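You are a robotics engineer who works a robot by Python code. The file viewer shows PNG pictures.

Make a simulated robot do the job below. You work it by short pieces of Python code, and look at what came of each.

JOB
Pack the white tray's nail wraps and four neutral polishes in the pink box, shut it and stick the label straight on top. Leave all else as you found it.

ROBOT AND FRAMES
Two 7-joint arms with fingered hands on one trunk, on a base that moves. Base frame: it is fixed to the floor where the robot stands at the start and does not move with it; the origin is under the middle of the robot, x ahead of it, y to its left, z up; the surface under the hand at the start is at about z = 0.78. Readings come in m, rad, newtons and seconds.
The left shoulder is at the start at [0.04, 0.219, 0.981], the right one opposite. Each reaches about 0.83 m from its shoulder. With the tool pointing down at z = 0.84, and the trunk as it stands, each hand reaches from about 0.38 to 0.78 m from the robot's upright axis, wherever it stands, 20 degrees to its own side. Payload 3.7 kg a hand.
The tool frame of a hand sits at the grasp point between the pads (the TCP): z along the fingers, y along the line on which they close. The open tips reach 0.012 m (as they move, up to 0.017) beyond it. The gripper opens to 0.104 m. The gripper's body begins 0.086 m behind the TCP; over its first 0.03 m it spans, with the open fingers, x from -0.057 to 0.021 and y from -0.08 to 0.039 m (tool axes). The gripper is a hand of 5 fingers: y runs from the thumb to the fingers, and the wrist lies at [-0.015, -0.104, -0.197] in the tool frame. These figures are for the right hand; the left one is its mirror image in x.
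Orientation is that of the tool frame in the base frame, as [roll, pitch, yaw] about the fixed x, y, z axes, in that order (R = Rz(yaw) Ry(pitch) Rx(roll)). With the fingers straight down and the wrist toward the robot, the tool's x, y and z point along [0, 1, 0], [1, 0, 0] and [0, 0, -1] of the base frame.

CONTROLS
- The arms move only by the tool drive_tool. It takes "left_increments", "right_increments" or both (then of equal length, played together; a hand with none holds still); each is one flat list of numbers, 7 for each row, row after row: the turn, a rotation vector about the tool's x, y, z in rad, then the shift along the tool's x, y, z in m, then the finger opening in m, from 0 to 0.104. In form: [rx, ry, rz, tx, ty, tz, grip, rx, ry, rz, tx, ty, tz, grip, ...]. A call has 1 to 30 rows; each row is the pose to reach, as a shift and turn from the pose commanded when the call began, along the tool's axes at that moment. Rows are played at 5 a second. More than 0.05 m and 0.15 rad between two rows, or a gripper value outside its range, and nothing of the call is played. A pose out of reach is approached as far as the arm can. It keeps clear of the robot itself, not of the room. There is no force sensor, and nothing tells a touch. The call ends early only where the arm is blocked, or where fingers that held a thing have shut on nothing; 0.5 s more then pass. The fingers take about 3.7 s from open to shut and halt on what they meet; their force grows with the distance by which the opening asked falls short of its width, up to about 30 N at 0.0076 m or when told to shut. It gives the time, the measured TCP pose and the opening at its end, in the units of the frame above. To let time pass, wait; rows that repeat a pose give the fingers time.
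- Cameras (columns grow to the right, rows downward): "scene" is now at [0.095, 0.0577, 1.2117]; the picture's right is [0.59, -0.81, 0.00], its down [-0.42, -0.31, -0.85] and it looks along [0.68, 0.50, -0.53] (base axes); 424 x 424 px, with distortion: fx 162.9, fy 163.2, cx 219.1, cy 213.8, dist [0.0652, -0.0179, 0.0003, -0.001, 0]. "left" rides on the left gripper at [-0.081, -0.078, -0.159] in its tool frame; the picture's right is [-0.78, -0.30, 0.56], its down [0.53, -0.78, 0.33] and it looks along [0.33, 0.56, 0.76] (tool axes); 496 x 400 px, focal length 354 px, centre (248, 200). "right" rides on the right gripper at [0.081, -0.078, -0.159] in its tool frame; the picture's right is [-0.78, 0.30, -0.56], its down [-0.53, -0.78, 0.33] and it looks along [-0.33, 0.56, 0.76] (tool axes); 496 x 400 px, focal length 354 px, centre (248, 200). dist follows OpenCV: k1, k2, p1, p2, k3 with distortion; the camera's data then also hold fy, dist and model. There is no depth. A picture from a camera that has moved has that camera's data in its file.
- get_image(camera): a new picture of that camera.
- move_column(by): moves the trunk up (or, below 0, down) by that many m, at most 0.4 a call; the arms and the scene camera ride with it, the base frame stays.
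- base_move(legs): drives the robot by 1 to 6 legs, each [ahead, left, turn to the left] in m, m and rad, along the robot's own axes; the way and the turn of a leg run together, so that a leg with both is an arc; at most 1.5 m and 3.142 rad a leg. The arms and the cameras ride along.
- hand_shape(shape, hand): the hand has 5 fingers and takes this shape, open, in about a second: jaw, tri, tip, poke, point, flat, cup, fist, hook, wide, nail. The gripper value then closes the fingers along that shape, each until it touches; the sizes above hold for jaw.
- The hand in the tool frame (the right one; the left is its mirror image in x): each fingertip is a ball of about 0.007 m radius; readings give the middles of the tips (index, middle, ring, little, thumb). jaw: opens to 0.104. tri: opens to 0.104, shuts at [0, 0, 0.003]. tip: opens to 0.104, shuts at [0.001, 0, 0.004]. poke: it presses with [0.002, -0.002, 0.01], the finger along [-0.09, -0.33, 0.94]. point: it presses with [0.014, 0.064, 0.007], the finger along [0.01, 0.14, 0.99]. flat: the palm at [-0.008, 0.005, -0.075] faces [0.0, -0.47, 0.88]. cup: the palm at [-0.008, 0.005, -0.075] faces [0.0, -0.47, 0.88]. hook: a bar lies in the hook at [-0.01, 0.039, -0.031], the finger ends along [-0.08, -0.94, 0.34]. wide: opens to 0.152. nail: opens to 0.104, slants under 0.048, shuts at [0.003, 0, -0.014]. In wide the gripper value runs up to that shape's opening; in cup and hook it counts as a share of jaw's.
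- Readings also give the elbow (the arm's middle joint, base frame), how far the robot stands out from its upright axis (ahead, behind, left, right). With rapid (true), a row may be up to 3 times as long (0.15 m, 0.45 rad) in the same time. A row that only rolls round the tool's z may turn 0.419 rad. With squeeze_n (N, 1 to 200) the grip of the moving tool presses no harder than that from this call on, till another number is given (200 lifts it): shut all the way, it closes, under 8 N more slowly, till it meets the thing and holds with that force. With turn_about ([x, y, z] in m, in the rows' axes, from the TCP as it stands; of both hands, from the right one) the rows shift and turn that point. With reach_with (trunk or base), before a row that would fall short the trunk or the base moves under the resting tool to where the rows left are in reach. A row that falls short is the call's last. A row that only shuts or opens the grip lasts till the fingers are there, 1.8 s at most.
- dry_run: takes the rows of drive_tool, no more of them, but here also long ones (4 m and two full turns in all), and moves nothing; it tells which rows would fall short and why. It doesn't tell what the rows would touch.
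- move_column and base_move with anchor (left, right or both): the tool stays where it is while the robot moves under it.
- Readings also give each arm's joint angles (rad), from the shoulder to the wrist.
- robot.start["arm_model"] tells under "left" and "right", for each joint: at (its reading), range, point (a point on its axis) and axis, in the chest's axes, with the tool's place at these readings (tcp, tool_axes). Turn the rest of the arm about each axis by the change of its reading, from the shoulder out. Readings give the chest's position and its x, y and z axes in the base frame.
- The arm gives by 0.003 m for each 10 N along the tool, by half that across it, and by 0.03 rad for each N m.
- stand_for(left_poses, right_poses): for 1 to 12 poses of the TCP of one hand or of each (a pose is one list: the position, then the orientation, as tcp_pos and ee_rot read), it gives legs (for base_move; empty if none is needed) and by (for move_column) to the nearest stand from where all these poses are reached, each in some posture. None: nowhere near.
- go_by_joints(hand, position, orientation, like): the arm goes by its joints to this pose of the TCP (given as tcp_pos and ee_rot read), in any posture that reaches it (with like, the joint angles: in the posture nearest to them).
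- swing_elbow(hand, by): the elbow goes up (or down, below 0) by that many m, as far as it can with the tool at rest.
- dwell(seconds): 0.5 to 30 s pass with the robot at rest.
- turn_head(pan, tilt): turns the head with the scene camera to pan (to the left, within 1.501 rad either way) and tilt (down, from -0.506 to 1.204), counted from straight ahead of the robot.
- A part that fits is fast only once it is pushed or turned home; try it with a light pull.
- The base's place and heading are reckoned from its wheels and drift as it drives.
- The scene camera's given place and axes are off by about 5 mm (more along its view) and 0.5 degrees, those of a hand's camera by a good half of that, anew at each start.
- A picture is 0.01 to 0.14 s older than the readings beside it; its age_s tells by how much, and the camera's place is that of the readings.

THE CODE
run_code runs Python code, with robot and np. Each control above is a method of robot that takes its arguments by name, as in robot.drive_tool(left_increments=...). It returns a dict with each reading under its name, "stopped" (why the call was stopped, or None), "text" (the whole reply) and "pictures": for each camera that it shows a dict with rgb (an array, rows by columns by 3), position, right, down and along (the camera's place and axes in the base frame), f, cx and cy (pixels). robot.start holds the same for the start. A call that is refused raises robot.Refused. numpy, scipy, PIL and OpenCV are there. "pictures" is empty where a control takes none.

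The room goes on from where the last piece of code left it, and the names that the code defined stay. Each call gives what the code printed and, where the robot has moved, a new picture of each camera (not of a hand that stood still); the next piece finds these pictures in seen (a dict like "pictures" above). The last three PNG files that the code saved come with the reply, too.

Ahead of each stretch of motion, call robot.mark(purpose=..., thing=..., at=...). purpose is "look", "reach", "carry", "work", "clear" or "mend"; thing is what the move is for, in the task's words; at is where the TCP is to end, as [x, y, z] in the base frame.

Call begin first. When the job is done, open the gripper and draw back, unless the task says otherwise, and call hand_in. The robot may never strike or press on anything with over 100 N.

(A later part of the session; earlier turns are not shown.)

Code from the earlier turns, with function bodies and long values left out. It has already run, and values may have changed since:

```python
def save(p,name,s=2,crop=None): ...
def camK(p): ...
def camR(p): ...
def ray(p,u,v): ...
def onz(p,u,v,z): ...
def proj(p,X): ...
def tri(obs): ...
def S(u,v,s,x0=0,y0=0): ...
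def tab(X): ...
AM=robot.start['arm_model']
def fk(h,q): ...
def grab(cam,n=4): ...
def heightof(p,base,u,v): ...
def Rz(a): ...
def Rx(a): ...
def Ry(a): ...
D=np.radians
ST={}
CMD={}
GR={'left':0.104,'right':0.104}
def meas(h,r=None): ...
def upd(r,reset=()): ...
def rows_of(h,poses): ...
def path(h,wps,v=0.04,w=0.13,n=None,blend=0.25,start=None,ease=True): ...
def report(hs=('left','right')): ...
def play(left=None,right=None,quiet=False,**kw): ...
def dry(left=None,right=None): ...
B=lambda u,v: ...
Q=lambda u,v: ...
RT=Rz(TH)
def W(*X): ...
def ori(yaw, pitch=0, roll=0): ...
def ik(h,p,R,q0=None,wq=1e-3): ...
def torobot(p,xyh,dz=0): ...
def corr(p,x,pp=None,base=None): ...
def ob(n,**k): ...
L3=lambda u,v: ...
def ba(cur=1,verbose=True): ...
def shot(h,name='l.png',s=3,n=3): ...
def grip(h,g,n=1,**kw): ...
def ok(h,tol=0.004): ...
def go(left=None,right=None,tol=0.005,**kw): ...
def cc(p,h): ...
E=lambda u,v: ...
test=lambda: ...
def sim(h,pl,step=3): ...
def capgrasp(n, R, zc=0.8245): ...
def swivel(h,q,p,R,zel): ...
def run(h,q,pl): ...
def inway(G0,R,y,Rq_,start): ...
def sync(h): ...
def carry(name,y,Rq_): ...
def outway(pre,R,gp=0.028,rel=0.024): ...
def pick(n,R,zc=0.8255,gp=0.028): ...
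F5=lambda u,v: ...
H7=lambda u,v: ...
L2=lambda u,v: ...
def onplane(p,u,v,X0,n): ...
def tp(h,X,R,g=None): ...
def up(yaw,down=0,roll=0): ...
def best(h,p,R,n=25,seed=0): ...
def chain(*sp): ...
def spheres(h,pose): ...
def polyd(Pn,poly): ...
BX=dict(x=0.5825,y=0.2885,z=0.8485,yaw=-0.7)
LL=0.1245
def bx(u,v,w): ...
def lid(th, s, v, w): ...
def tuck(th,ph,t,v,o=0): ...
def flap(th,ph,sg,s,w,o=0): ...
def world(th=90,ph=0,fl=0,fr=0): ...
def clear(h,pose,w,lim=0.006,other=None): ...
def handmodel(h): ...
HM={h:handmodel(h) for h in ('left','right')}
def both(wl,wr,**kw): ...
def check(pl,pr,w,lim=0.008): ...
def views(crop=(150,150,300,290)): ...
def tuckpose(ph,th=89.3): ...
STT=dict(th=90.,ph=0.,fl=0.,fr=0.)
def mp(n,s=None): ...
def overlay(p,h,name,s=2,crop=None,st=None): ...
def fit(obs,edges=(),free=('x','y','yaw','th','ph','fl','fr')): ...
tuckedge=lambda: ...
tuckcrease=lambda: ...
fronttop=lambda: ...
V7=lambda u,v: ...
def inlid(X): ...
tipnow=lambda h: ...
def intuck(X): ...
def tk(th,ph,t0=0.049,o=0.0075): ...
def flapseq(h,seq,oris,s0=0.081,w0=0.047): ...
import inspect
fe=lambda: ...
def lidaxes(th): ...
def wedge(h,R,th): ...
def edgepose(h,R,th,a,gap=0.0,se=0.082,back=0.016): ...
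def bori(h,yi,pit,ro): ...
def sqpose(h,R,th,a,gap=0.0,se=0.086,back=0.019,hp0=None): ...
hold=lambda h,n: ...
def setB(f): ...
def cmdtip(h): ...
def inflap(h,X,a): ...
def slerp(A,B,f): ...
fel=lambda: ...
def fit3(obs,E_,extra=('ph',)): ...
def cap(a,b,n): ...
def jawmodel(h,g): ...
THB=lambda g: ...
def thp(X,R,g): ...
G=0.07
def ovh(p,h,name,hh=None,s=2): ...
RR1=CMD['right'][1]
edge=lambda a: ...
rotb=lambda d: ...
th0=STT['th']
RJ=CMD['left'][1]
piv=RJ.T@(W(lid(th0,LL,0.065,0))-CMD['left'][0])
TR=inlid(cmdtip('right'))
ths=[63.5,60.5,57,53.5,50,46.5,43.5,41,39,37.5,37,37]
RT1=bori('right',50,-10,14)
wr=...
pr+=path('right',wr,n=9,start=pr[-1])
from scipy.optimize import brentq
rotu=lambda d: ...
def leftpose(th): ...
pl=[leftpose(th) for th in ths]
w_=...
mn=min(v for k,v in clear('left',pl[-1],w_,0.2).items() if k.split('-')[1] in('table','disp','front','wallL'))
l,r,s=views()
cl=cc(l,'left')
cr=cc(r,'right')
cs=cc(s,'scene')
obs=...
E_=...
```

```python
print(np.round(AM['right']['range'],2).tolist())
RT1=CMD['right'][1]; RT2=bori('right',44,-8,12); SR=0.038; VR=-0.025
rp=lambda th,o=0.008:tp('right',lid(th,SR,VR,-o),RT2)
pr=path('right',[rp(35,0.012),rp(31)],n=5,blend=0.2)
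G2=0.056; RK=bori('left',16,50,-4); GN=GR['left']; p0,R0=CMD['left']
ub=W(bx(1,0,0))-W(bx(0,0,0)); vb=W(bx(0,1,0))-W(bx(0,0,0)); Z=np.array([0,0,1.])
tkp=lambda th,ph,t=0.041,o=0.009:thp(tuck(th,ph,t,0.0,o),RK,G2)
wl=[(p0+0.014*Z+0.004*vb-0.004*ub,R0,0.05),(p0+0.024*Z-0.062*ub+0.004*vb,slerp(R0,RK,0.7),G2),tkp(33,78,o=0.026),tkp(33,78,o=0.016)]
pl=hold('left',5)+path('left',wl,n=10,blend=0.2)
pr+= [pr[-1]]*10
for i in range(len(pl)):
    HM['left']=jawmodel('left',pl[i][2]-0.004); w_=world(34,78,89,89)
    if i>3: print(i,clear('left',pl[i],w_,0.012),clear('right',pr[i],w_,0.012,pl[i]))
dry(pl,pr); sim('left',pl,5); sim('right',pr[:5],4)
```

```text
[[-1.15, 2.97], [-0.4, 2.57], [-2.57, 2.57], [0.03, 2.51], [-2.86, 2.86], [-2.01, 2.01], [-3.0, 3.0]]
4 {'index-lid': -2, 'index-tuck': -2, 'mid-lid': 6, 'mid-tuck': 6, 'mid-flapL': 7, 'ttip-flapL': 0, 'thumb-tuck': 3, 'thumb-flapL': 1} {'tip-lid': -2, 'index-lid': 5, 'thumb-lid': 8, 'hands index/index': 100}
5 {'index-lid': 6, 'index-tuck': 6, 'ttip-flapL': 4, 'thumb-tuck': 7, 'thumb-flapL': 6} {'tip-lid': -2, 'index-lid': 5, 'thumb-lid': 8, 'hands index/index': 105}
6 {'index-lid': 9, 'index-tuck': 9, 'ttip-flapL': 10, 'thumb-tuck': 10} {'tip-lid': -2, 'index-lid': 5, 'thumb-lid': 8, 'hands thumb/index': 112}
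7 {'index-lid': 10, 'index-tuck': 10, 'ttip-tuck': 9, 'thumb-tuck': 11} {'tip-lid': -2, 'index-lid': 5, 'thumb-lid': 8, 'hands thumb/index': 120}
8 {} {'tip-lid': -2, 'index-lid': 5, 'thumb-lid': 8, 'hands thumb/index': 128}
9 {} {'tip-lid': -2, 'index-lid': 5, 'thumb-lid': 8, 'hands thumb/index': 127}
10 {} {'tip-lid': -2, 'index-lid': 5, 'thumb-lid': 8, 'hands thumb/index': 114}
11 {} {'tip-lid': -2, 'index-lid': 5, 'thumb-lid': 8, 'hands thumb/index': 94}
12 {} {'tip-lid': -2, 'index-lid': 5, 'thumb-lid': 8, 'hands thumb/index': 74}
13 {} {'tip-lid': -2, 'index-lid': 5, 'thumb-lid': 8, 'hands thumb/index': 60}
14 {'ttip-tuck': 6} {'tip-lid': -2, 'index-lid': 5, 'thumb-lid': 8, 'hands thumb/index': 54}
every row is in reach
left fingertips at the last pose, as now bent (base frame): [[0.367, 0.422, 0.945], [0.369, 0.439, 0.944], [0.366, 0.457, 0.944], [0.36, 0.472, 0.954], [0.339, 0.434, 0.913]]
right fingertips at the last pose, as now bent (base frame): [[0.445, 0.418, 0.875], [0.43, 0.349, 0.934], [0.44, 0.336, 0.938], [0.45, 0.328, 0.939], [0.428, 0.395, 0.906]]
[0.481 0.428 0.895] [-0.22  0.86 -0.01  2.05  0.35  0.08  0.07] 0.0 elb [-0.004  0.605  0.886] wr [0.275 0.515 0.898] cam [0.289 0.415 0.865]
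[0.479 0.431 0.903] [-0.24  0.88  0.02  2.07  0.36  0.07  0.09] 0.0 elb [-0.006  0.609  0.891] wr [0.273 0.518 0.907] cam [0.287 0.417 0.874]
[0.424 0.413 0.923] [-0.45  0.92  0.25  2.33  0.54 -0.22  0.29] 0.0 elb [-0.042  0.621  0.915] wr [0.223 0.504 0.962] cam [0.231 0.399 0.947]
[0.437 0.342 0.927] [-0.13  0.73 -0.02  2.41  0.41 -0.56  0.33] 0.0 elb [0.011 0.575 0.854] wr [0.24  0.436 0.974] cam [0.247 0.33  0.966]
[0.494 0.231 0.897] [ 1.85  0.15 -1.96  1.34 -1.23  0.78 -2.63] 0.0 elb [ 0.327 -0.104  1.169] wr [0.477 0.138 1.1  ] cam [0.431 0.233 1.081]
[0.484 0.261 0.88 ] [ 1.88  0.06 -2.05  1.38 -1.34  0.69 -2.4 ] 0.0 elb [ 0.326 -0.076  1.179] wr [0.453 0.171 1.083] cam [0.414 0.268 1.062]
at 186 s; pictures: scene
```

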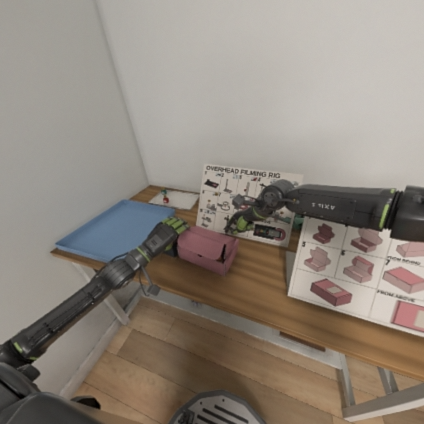

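```python
robot.mark(purpose="reach",thing="tuck flap of the pink box",at=list(map(float,pl[-1][0])))
go(pl,pr,tol=0.012)
l,r,s=views(); print(ST['left_fingertips'],ST['right_fingertips'][0])
```

```text
left T [0.4366 0.3431 0.9283] err [-0.0006  0.0009  0.001 ] rot [-0.002  0.003  0.   ] gap 0.0563 elb [0.011  0.5756 0.8499] q [-0.12  0.73 -0.02  2.42  0.41 -0.58  0.33]
right T [0.4849 0.2608 0.8811] err [0.0004 0.0002 0.0006] rot [ 0.003  0.    -0.002] gap 0.0001 elb [ 0.3226 -0.0739  1.1803] q [ 1.89  0.06 -2.06  1.37 -1.31  0.68 -2.41]
[[-0.0065, 0.0348, 0.0036], [0.0116, 0.0343, 0.0041], [0.0281, 0.0359, 0.0003], [0.0432, 0.0373, -0.0121], [-0.0001, -0.0357, 0.0024]] [0.0135, 0.0627, -0.0004]
at 189 s; pictures: scene, right, left, l.png, r.png, s.png
```

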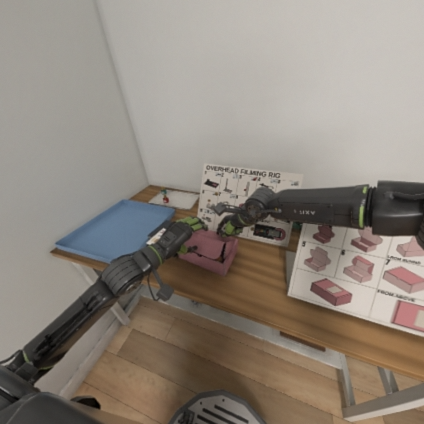

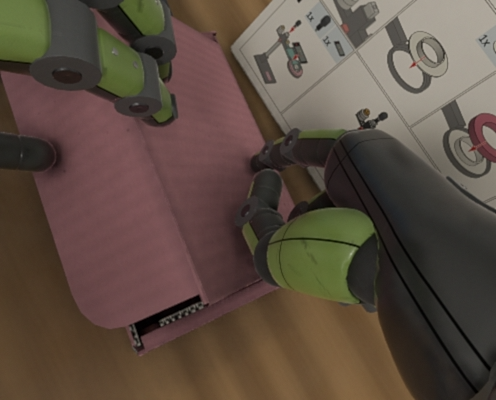

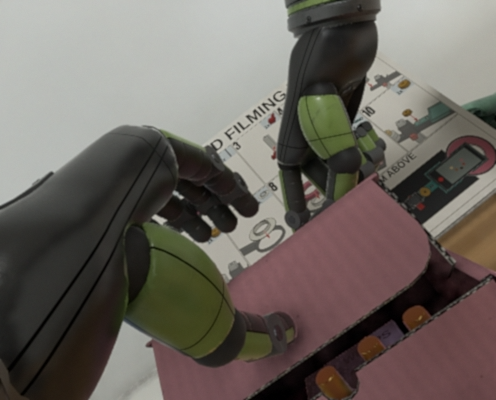

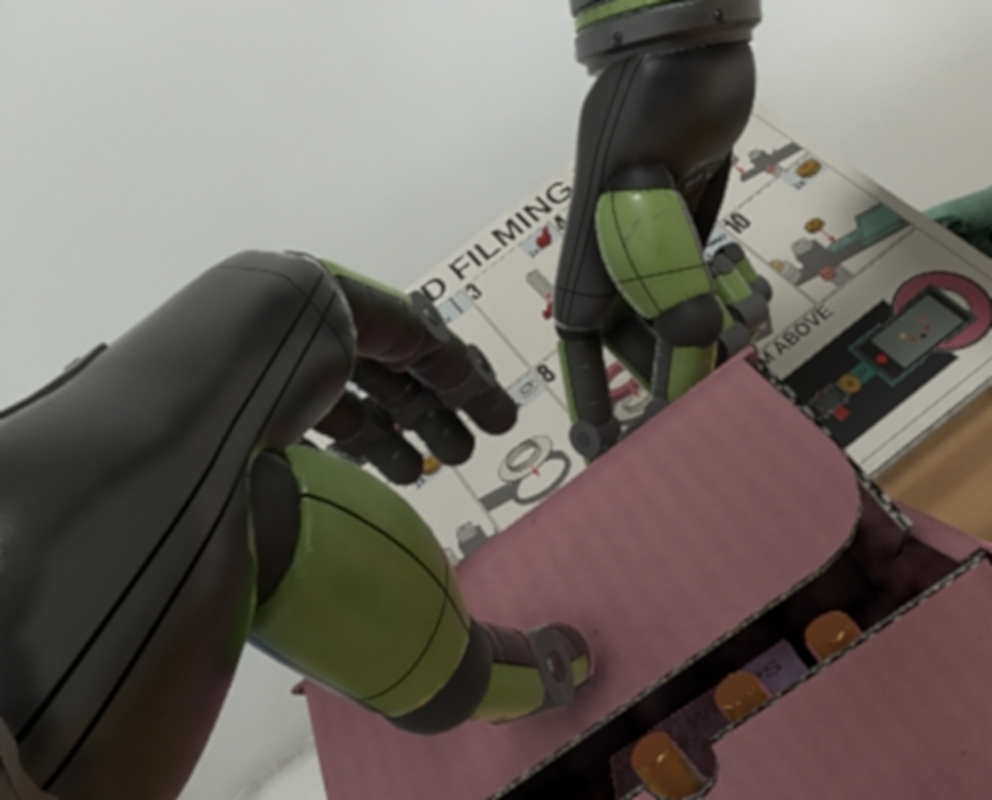

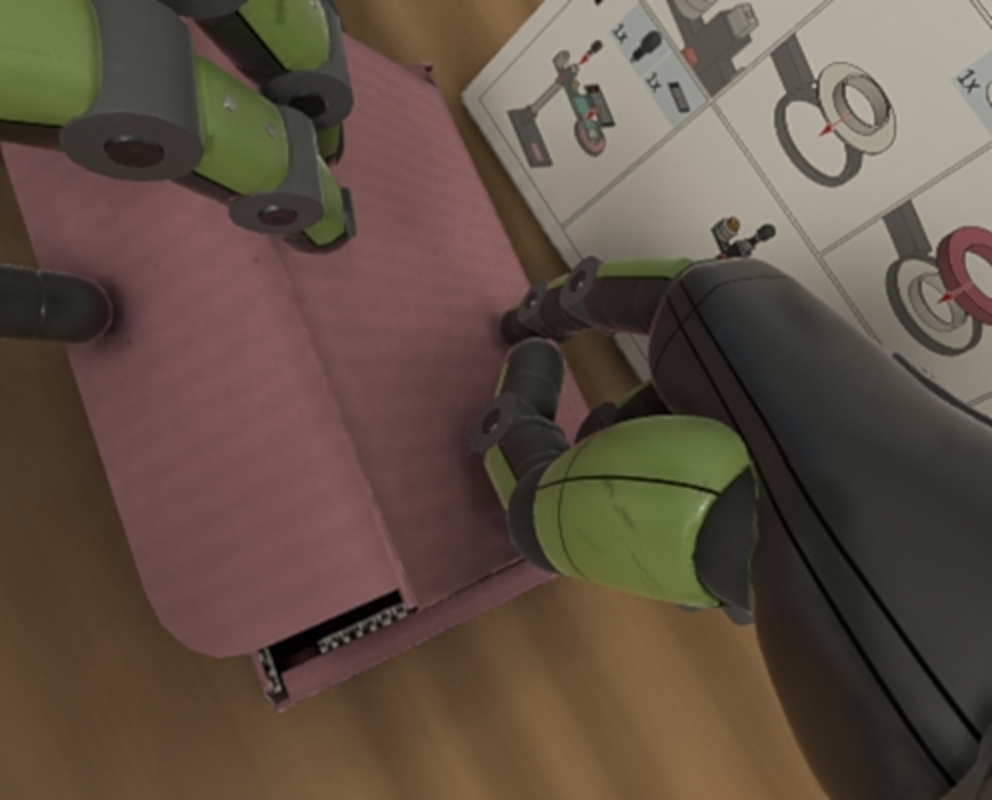

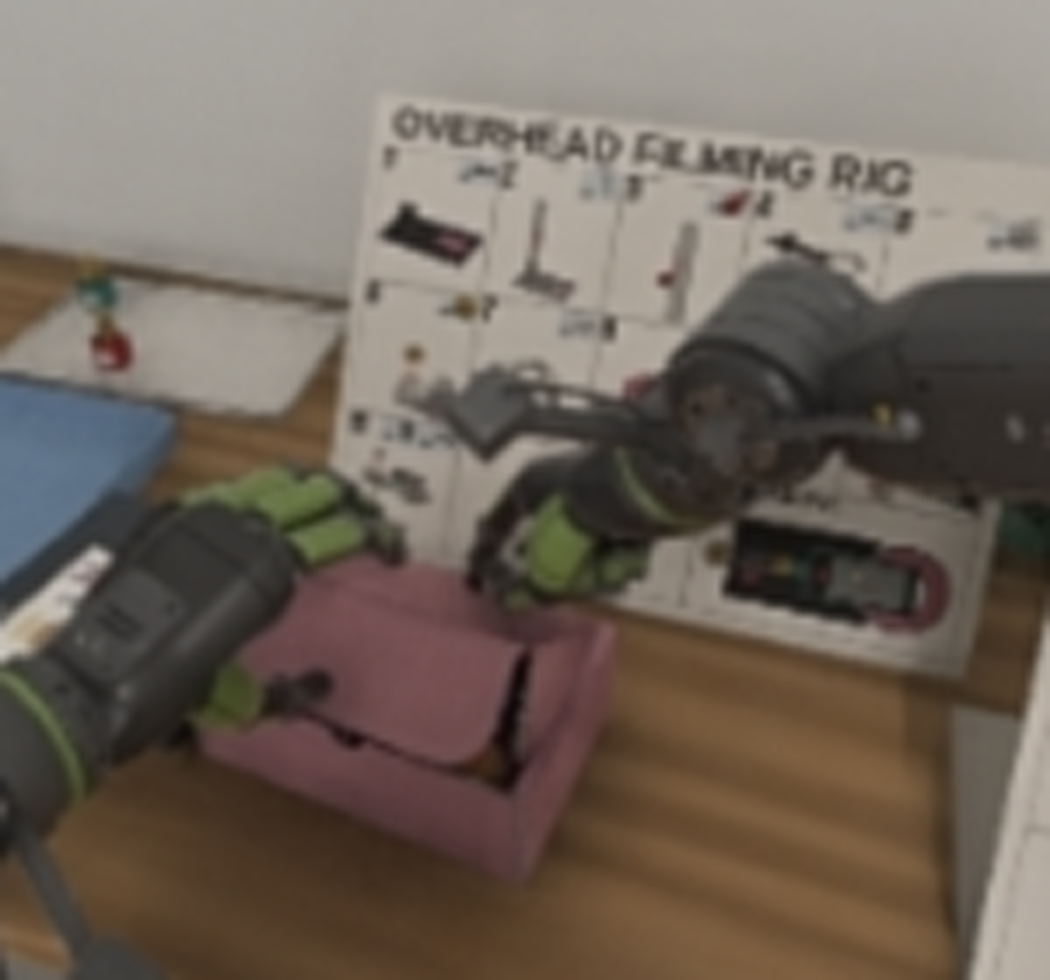

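```python
cl=cc(l,'left'); cr=cc(r,'right'); cs=cc(s,'scene')
obs=[(cl,'lidR',L2(751,347)),(cl,'lidL',L2(293,690)),(cl,'flapR',L2(909,527)),(cl,'notchR',L2(712,738)),
     (cr,'lidR',L2(410,612)),(cr,'flapR',L2(322,645)),(cr,'FtR',L2(277,711)),(cr,'BtL',L2(431,65)),
     (cs,'FbR',V7(520,882)),(cs,'FtR',V7(522,797)),(cs,'BtR',V7(620,624))]
E_=[(cr,tuckedge,L2(5,160)),(cr,tuckedge,L2(135,560)),(cl,tuckedge,L2(500,796)),(cl,tuckedge,L2(780,597)),(cl,fronttop,L2(975,557))]
fit(obs,E_)
thumbnow=lambda:tab(meas('left')[0]+meas('left')[1]@np.array(ST['left_fingertips'][4]))
inbox=lambda X:Rz(D(BX['yaw'])).T@(np.array(X)-bx(0,0,0))
print(inlid(tipnow('right')),intuck(thumbnow()),inbox(thumbnow()))
for th,ph in [(35,78),(34,90),(32,100),(30,108),(28,110),(26,110),(22,108)]:
    print(th,ph,inbox(tuck(th,ph,0.06,0)).round(4),inbox(tuck(th,ph,0.041,0,0.009)).round(4))
```

```text
{'x': 0.561, 'y': 0.3294, 'yaw': -8.9898, 'th': 34.9768, 'ph': 74.775, 'fl': 89.5843, 'fr': 88.8503} res [ 3.   2.5 -2.1  3.2 -0.7  3.  -3.4  2.8  1.7  1.5  3.5  1.1 -0.1  1.  -0.8  2.9 -0.3  0.4  0.1  0.9 -0.7  0.3 -1.3 -0.3 -2.7 -0.6  1.8]
[ 0.0392 -0.0269 -0.0064] [ 0.046  -0.0001  0.0124] [-0.1453 -0.0001  0.0515]
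35 78 [-0.1459  0.      0.0305] [-0.1381  0.      0.05  ]
34 90 [-0.1368 -0.      0.0199] [-0.1336  0.      0.0407]
32 100 [-0.1281  0.      0.0103] [-0.1293  0.      0.0313]
30 108 [-0.1203  0.      0.0036] [-0.1251 -0.      0.024 ]
28 110 [-0.1183  0.     -0.001 ] [-0.1245 -0.      0.0191]
26 110 [-0.1182  0.     -0.0051] [-0.1251 -0.      0.0147]
22 108 [-0.1196 -0.     -0.0132] [-0.1273 -0.      0.0064]
at 189 s; pictures: none, as the robot has not moved
```

```python
sq=[(35,76),(34.7,82),(34.2,89),(33.5,96),(32.5,102),(31.5,107),(31,110)]
tkp=lambda th,ph,t=0.043,o=0.0085,v=-0.008:thp(tuck(th,ph,t,v,o),RK,G2)
pl=[tkp(*x) for x in sq]; pr=[rp(x[0]-4) for x in sq]
HM['left']=jawmodel('left',G2)
check(pl,pr,lambda i:world(*sq[i],89,89),0.005)
robot.mark(purpose="work",thing="tuck flap of the pink box",at=list(map(float,pl[-1][0])))
go(pl,pr,tol=0.012)
l,r,s=views(); print(ST['left_fingertips'],ST['right_fingertips'][0])
```

```text
0 L {'ttip-tuck': -1} R {'tip-lid': -3, 'index-lid': 5}
1 L {'ttip-tuck': -1} R {'tip-lid': -3, 'index-lid': 5}
2 L {'ttip-tuck': -1} R {'tip-lid': -3, 'index-lid': 5}
3 L {'ttip-tuck': -1} R {'tip-lid': -3, 'index-lid': 5}
4 L {'ttip-tuck': -1} R {'tip-lid': -3, 'index-lid': 5}
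5 L {'ttip-tuck': -1} R {'tip-lid': -3, 'index-lid': 5}
6 L {'ttip-tuck': -1} R {'tip-lid': -3, 'index-lid': 5, 'hands thumb/index': 24}
left T [0.4565 0.3304 0.9004] err [-0.0007 -0.0012 -0.0003] rot [-0.002  0.003  0.   ] gap 0.0565 elb [0.0224 0.5619 0.84  ] q [-0.07  0.66 -0.11  2.32  0.36 -0.53  0.29]
right T [0.4853 0.2621 0.88  ] err [0.0025 0.0004 0.0016] rot [ 0.003 -0.002 -0.002] gap 0.0961 elb [ 0.3226 -0.0739  1.1803] q [ 1.89  0.06 -2.06  1.38 -1.32  0.67 -2.4 ]
[[-0.0065, 0.0348, 0.0036], [0.0116, 0.0343, 0.0041], [0.0281, 0.0359, 0.0003], [0.0432, 0.0373, -0.0121], [0.0003, -0.0375, 0.0027]] [0.0135, 0.0627, -0.0004]
at 191 s; pictures: scene, right, left, l.png, r.png, s.png
```

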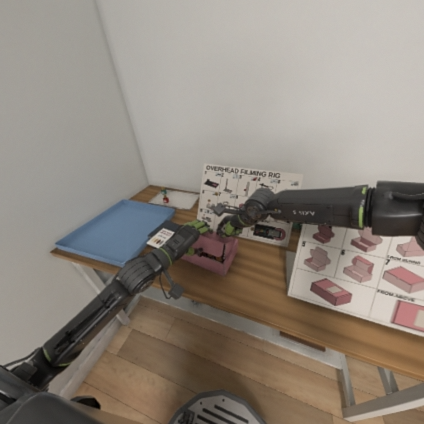

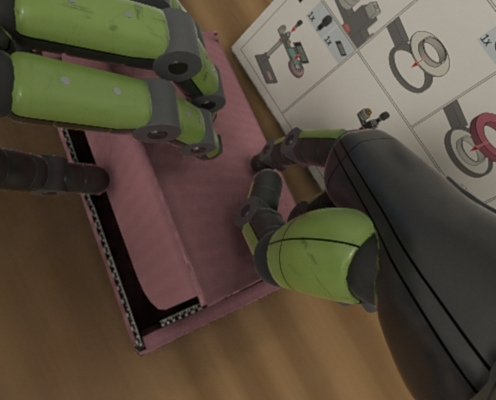

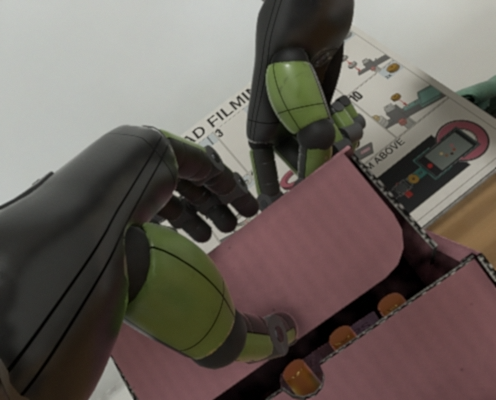

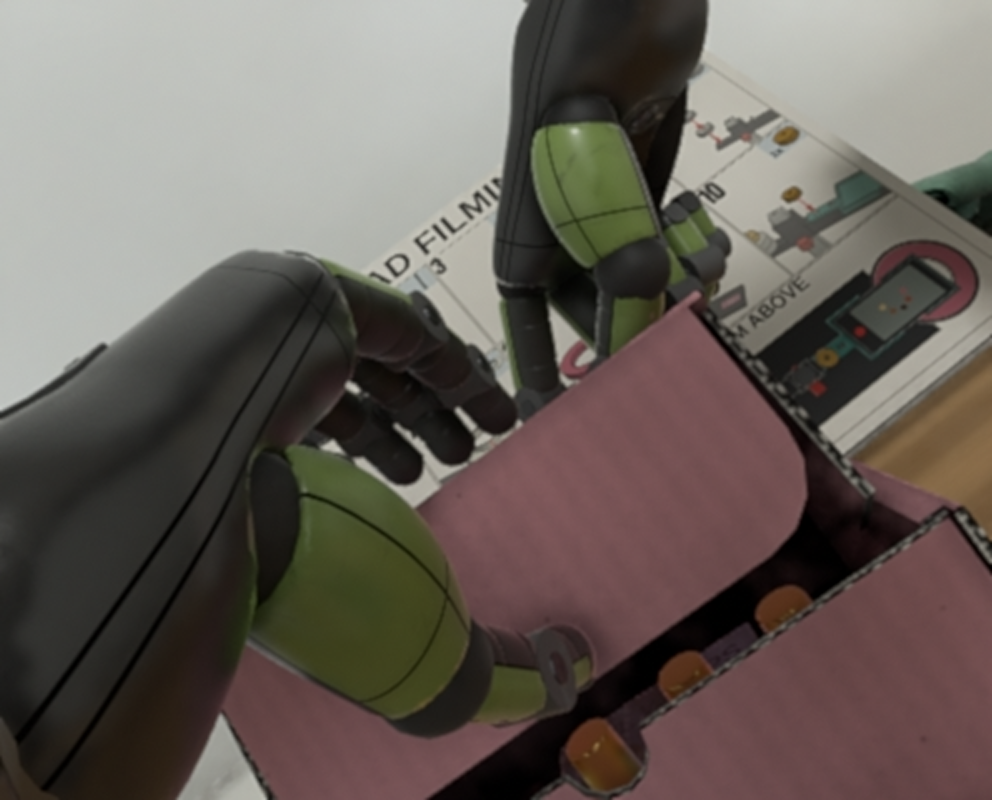

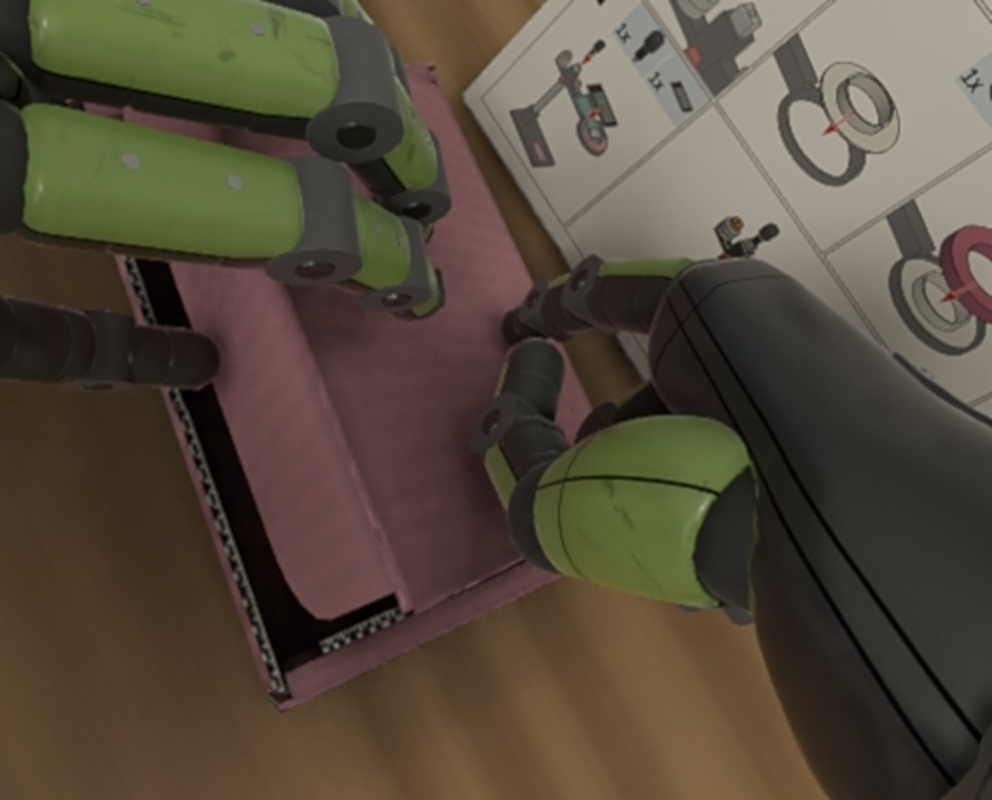

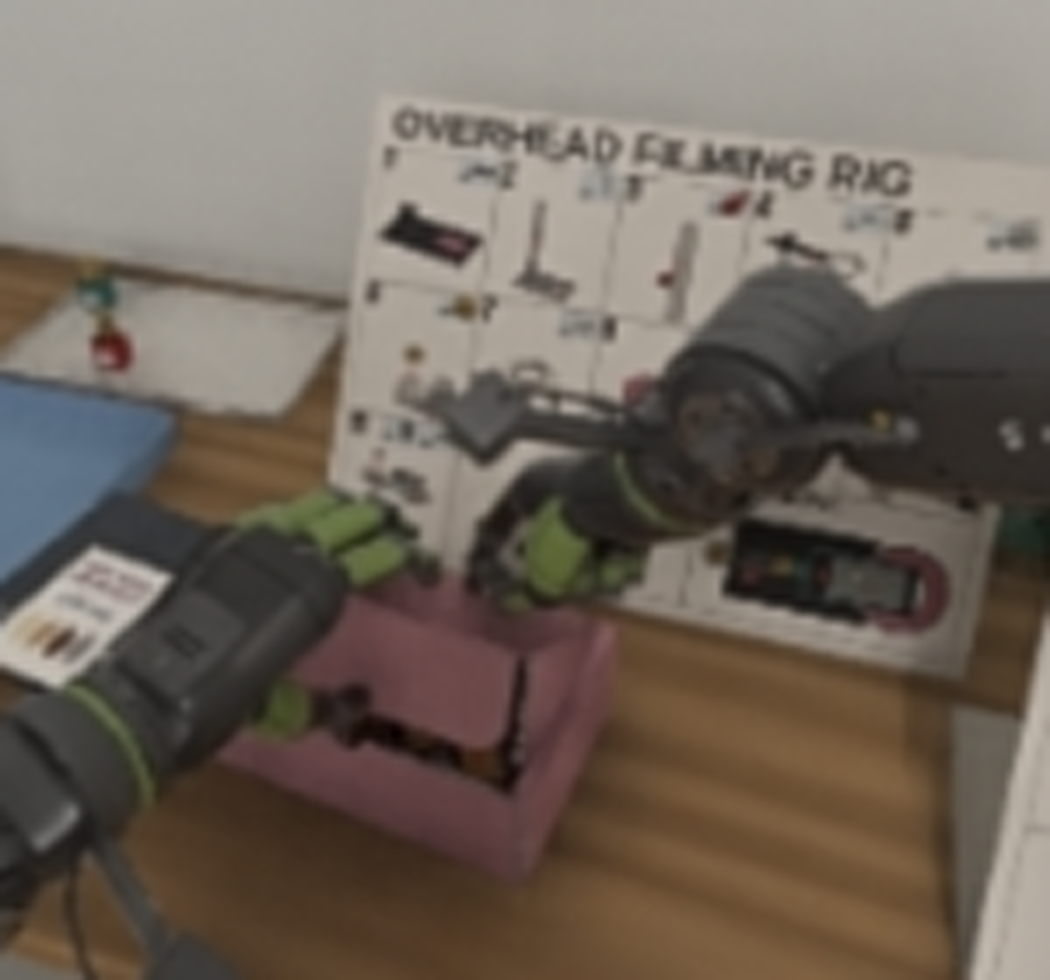

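```python
p0=CMD['left'][0].copy()
pr=[rp(t) for t in (25.5,23,20.5,18,16.3,15.5)]
pl=[(p0-ub*a-Z*b,RK,G2) for a,b in [(0,0),(0,0),(0,0.001),(0.001,0.003),(0.002,0.005),(0.0025,0.006)]]
check(pl,pr,{k:v for k,v in world(24,108,89,89).items() if k not in('lid','tuck')},0.005)
robot.mark(purpose="work",thing="lid of the pink box",at=list(map(float,pr[-1][0])))
go(pl,pr,tol=0.012)
l,r,s=views(); print(ST['left_fingertips'],ST['right_fingertips'][0])
```

```text
0 L {} R {'hands thumb/index': 24}
1 L {} R {'hands thumb/index': 24}
2 L {} R {'hands thumb/index': 24}
3 L {} R {'hands thumb/index': 24}
4 L {} R {'hands thumb/index': 24}
5 L {} R {'hands thumb/index': 24}
left T [0.4541 0.3334 0.8951] err [-0.0006  0.0014  0.0004] rot [-0.002  0.003  0.   ] gap 0.0566 elb [0.0176 0.559  0.8351] q [-0.09  0.66 -0.11  2.31  0.35 -0.51  0.29]
right T [0.4822 0.2629 0.8762] err [0.0036 0.0005 0.0043] rot [ 0.015 -0.008 -0.008] gap 0.0 elb [ 0.322  -0.0762  1.1838] q [ 1.9   0.06 -2.08  1.4  -1.35  0.65 -2.36]
[[-0.0065, 0.0348, 0.0036], [0.0116, 0.0343, 0.0041], [0.0281, 0.0359, 0.0003], [0.0432, 0.0373, -0.0121], [0.0003, -0.0375, 0.0027]] [0.0124, 0.0639, 0.0006]
at 193 s; pictures: scene, right, left, l.png, r.png, s.png
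```

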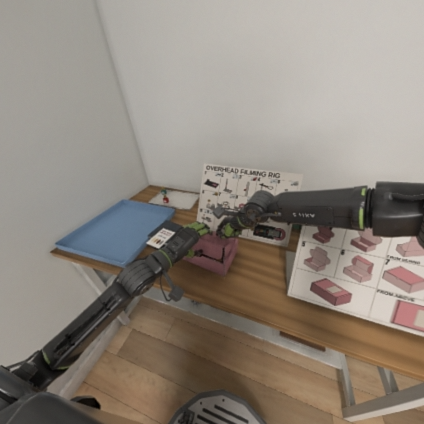

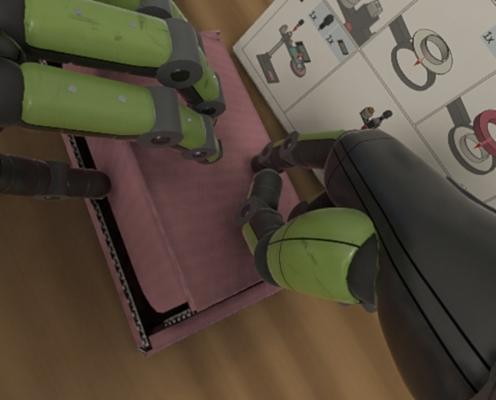

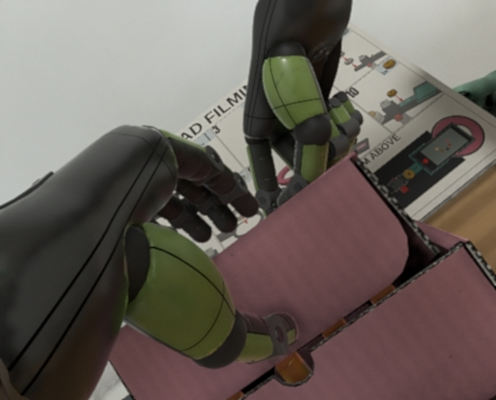

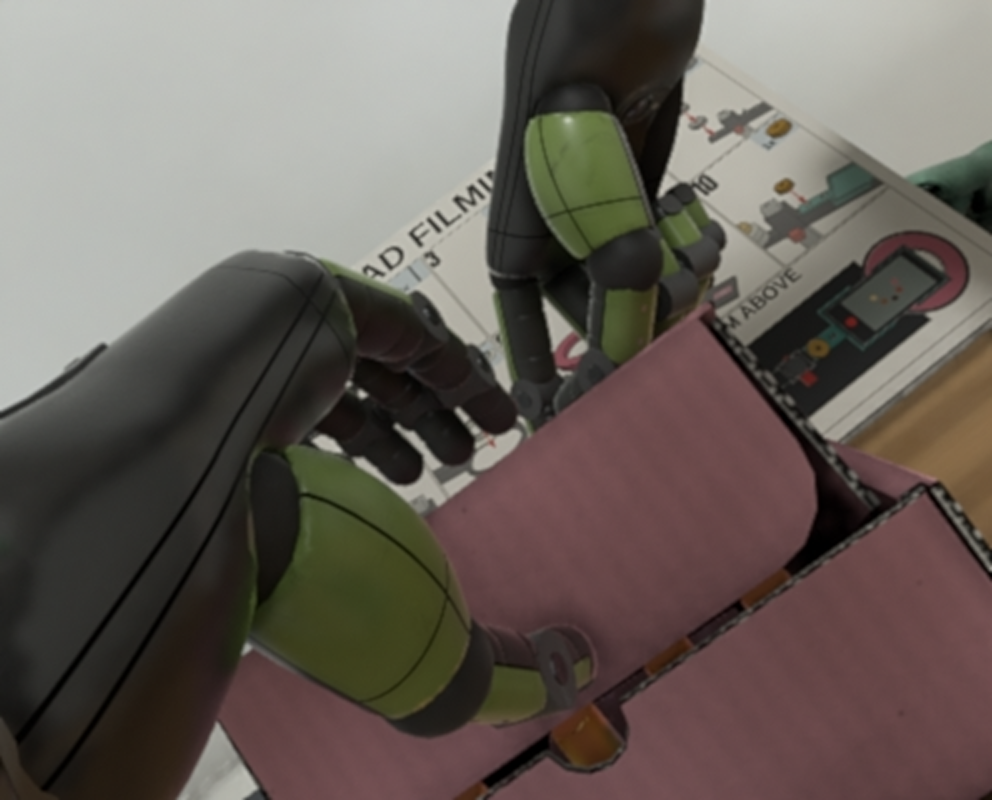

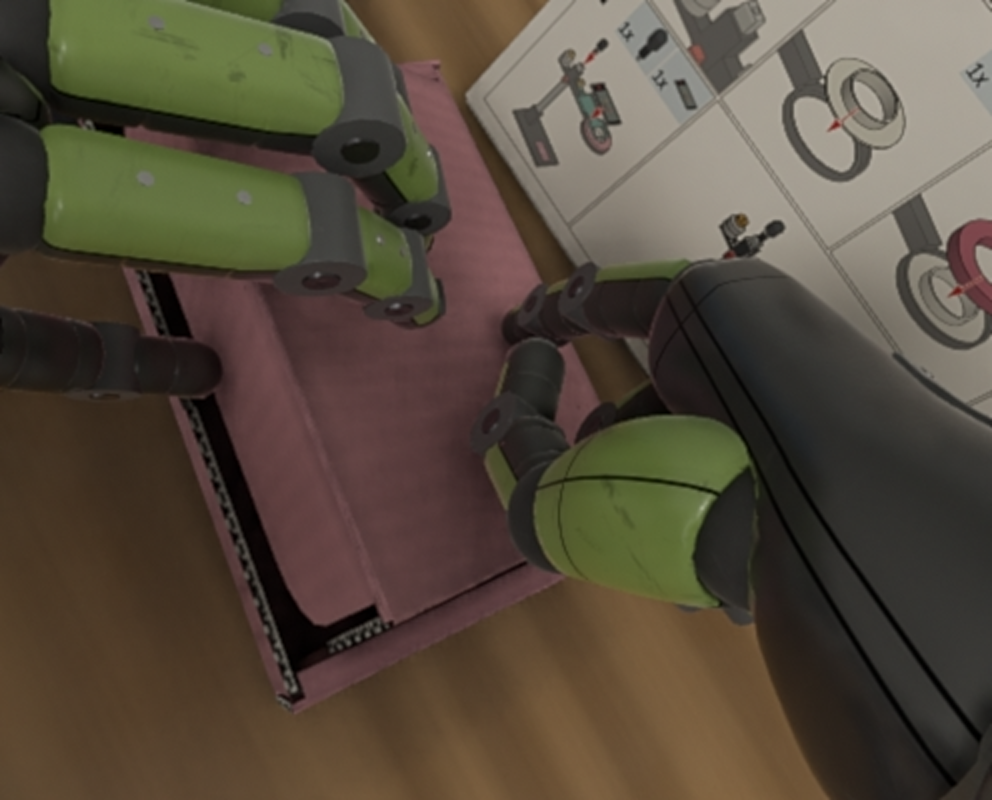

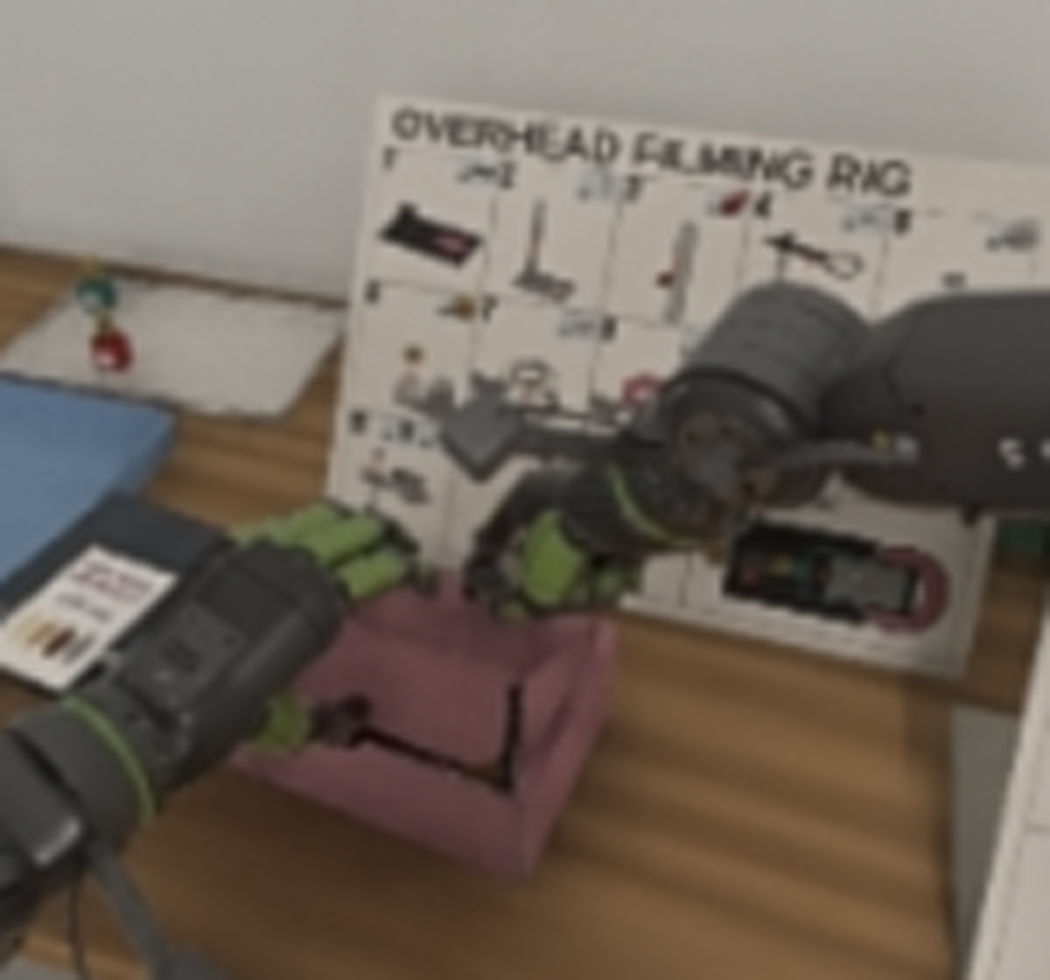

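```python
cl=cc(l,'left'); cr=cc(r,'right'); cs=cc(s,'scene'); STT.update(th=28,ph=106)
obs=[(cl,'lidR',L2(710,303)),(cl,'notchR',L2(614,705)),(cl,'notchL',L2(553,738)),(cl,'FtR',L2(938,480)),
     (cr,'lidR',L2(387,624)),(cr,'FtR',L2(295,713)),(cr,'BtL',L2(440,61)),
     (cs,'FbR',V7(520,882)),(cs,'FtR',V7(522,797)),(cs,'BtR',V7(620,624))]
E_=[(cr,tuckedge,L2(172,280)),(cr,tuckedge,L2(275,555)),(cl,tuckedge,L2(470,788)),(cl,tuckedge,L2(740,602)),(cr,fronttop,L2(143,275))]
fit(obs,E_,free=('x','y','yaw','th','ph'))
tipT=inbox(tuck(STT['th'],STT['ph'],0.06,0)); print(tipT,inbox(thumbnow()),inlid(tipnow('right')))
assert tipT[0]>-0.1245
pr=[rp(t) for t in (13.5,10.5,7.5,6)]
go(right=pr,tol=0.014)
l,r,s=views(); print(ST['left_fingertips'],ST['right_fingertips'][0])
```

```text
{'x': 0.561, 'y': 0.3292, 'yaw': -8.9371, 'th': 28.7529, 'ph': 107.0037} res [ 1.   3.2  0.4 -0.  -7.6 10.1 -0.7  4.2  6.   2.2  1.   1.2 -0.8  5.4 -0.3  0.3  0.1  0.8 -0.7  0.2 -0.4  0.7 -0.3 -0.8 -0.6]
[-0.1214 -0.      0.0011] [-0.1275 -0.0059  0.0167] [ 0.0369 -0.025  -0.0053]
right T [0.4805 0.2626 0.8718] err [0.0043 0.0002 0.0058] rot [ 0.022 -0.013 -0.014] gap 0.0 elb [ 0.322  -0.0762  1.1838] q [ 1.9   0.06 -2.09  1.42 -1.37  0.62 -2.33]
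[[-0.0065, 0.0348, 0.0036], [0.0116, 0.0343, 0.0041], [0.0281, 0.0359, 0.0003], [0.0432, 0.0373, -0.0121], [0.0004, -0.0361, 0.0028]] [0.0137, 0.0632, 0.0004]
at 194 s; pictures: scene, right, l.png, r.png, s.png
```

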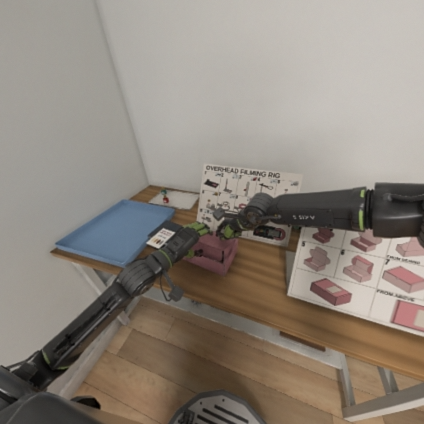

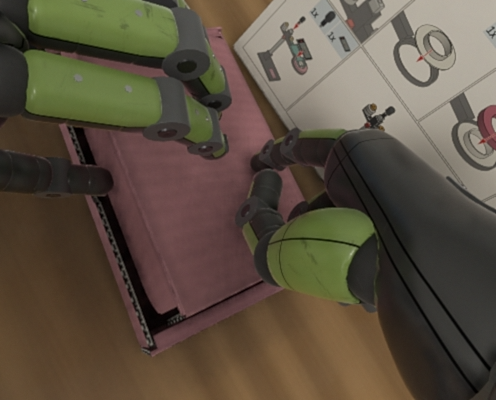

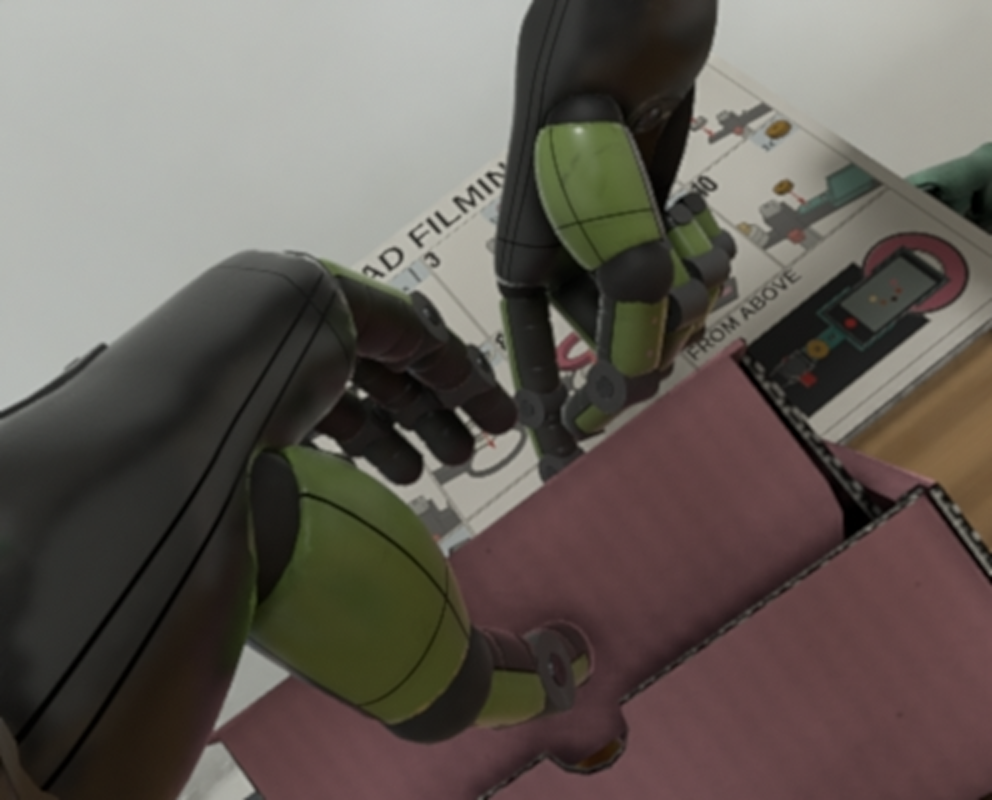

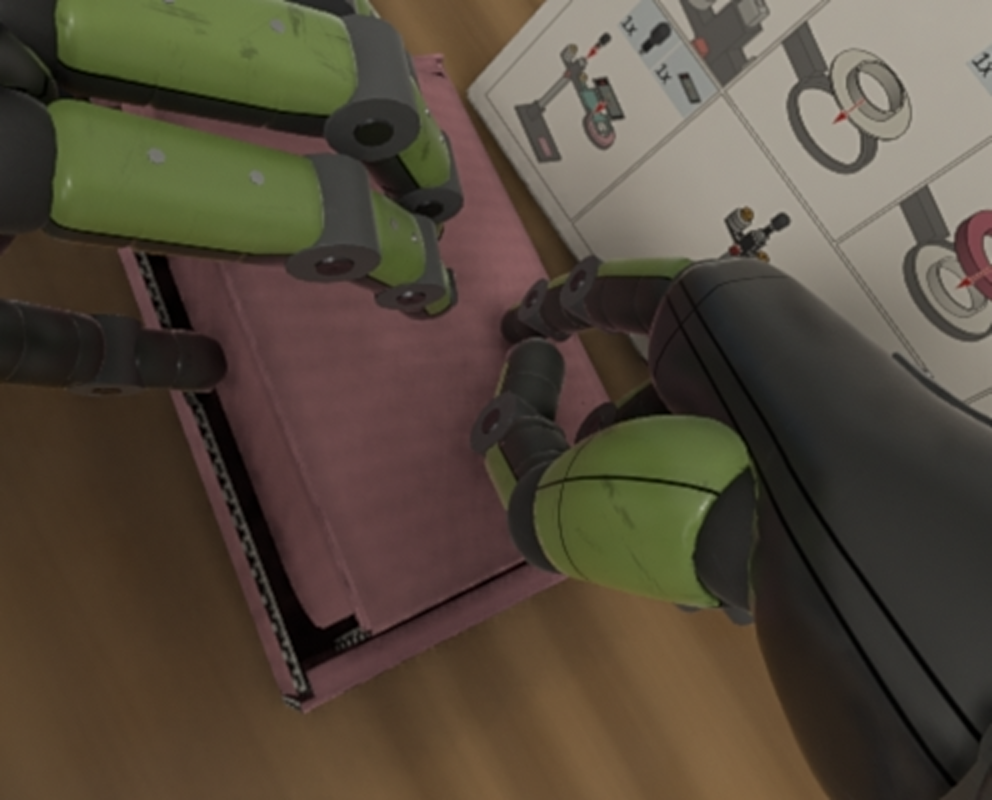

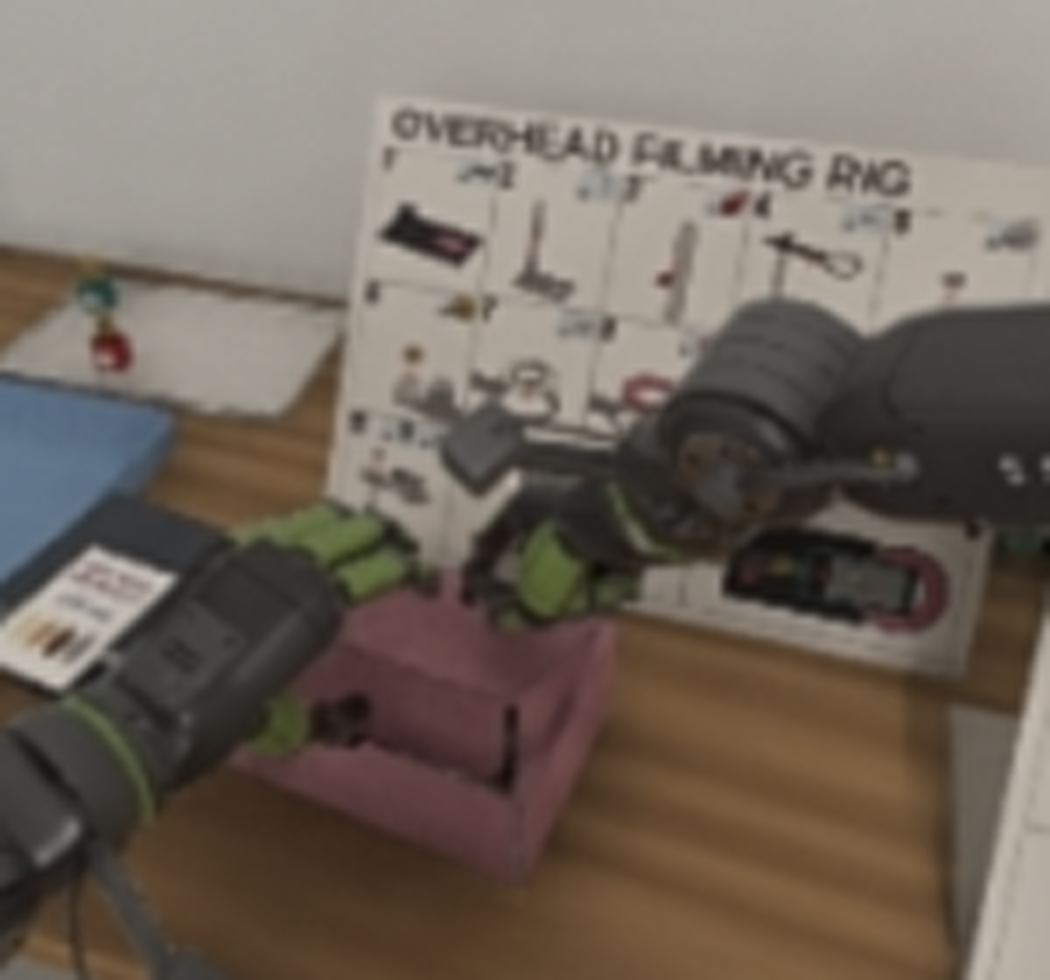

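```python
G3=0.05; RK2=bori('left',12,47,0); IX=lambda g:np.array([0.003,g/2+0.007,0.004])
ixp=lambda u,v,z:(W(bx(u,v,z))-RK2@IX(G3),RK2,G3)
print(inbox(tab(CMD['left'][0]+RK@IX(G2))))
pl=path('left',[ixp(-0.106,-0.004,0.060),ixp(-0.107,-0.004,0.025)],n=6,ease=False)+[ixp(-0.107,-0.004,z) for z in (0.016,0.010,0.0065,0.005)]
HM['left']=jawmodel('left',G3)
check(pl,None,{k:v for k,v in world(0,90,89,89).items() if k not in('lid','tuck')},0.012)
robot.mark(purpose="work",thing="lid of the pink box",at=list(map(float,pl[-1][0])))
go(pl,tol=0.03)
report(); l,r,s=views(); print(ST['left_fingertips'],ST['right_fingertips'][0])
```

```text
[-0.0802 -0.0176  0.0711]
0 L {'ttip-front': 9} R {}
1 L {'ttip-front': 12} R {}
8 L {'index-front': 10} R {}
9 L {'index-front': 9, 'mid-front': 12} R {}
left T [0.4292 0.3491 0.8347] err [-0.0013  0.0012  0.0024] rot [-0.    -0.001 -0.004] gap 0.0495 elb [-0.0289  0.5594  0.8403] q [-0.28  0.66 -0.08  2.25  0.34 -0.35  0.27]
left T [0.4292 0.3491 0.8347] err [-0.0013  0.0012  0.0024] rot [-0.    -0.001 -0.004] gap 0.0495 elb [-0.0289  0.5594  0.8403] q [-0.28  0.66 -0.08  2.25  0.34 -0.35  0.27]
right T [0.4758 0.2631 0.8663] err [-0.0004  0.0006  0.0003] rot [-0.001  0.002  0.001] gap 0.0 elb [ 0.3237 -0.0723  1.1812] q [ 1.89  0.05 -2.09  1.41 -1.35  0.64 -2.35]
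[[-0.006, 0.0322, 0.0046], [0.0109, 0.033, 0.004], [0.0279, 0.0312, -0.0003], [0.0427, 0.0336, -0.0117], [-0.0002, -0.0332, 0.0024]] [0.0128, 0.0623, 0.0012]
at 197 s; pictures: scene, right, left, l.png, r.png, s.png
```

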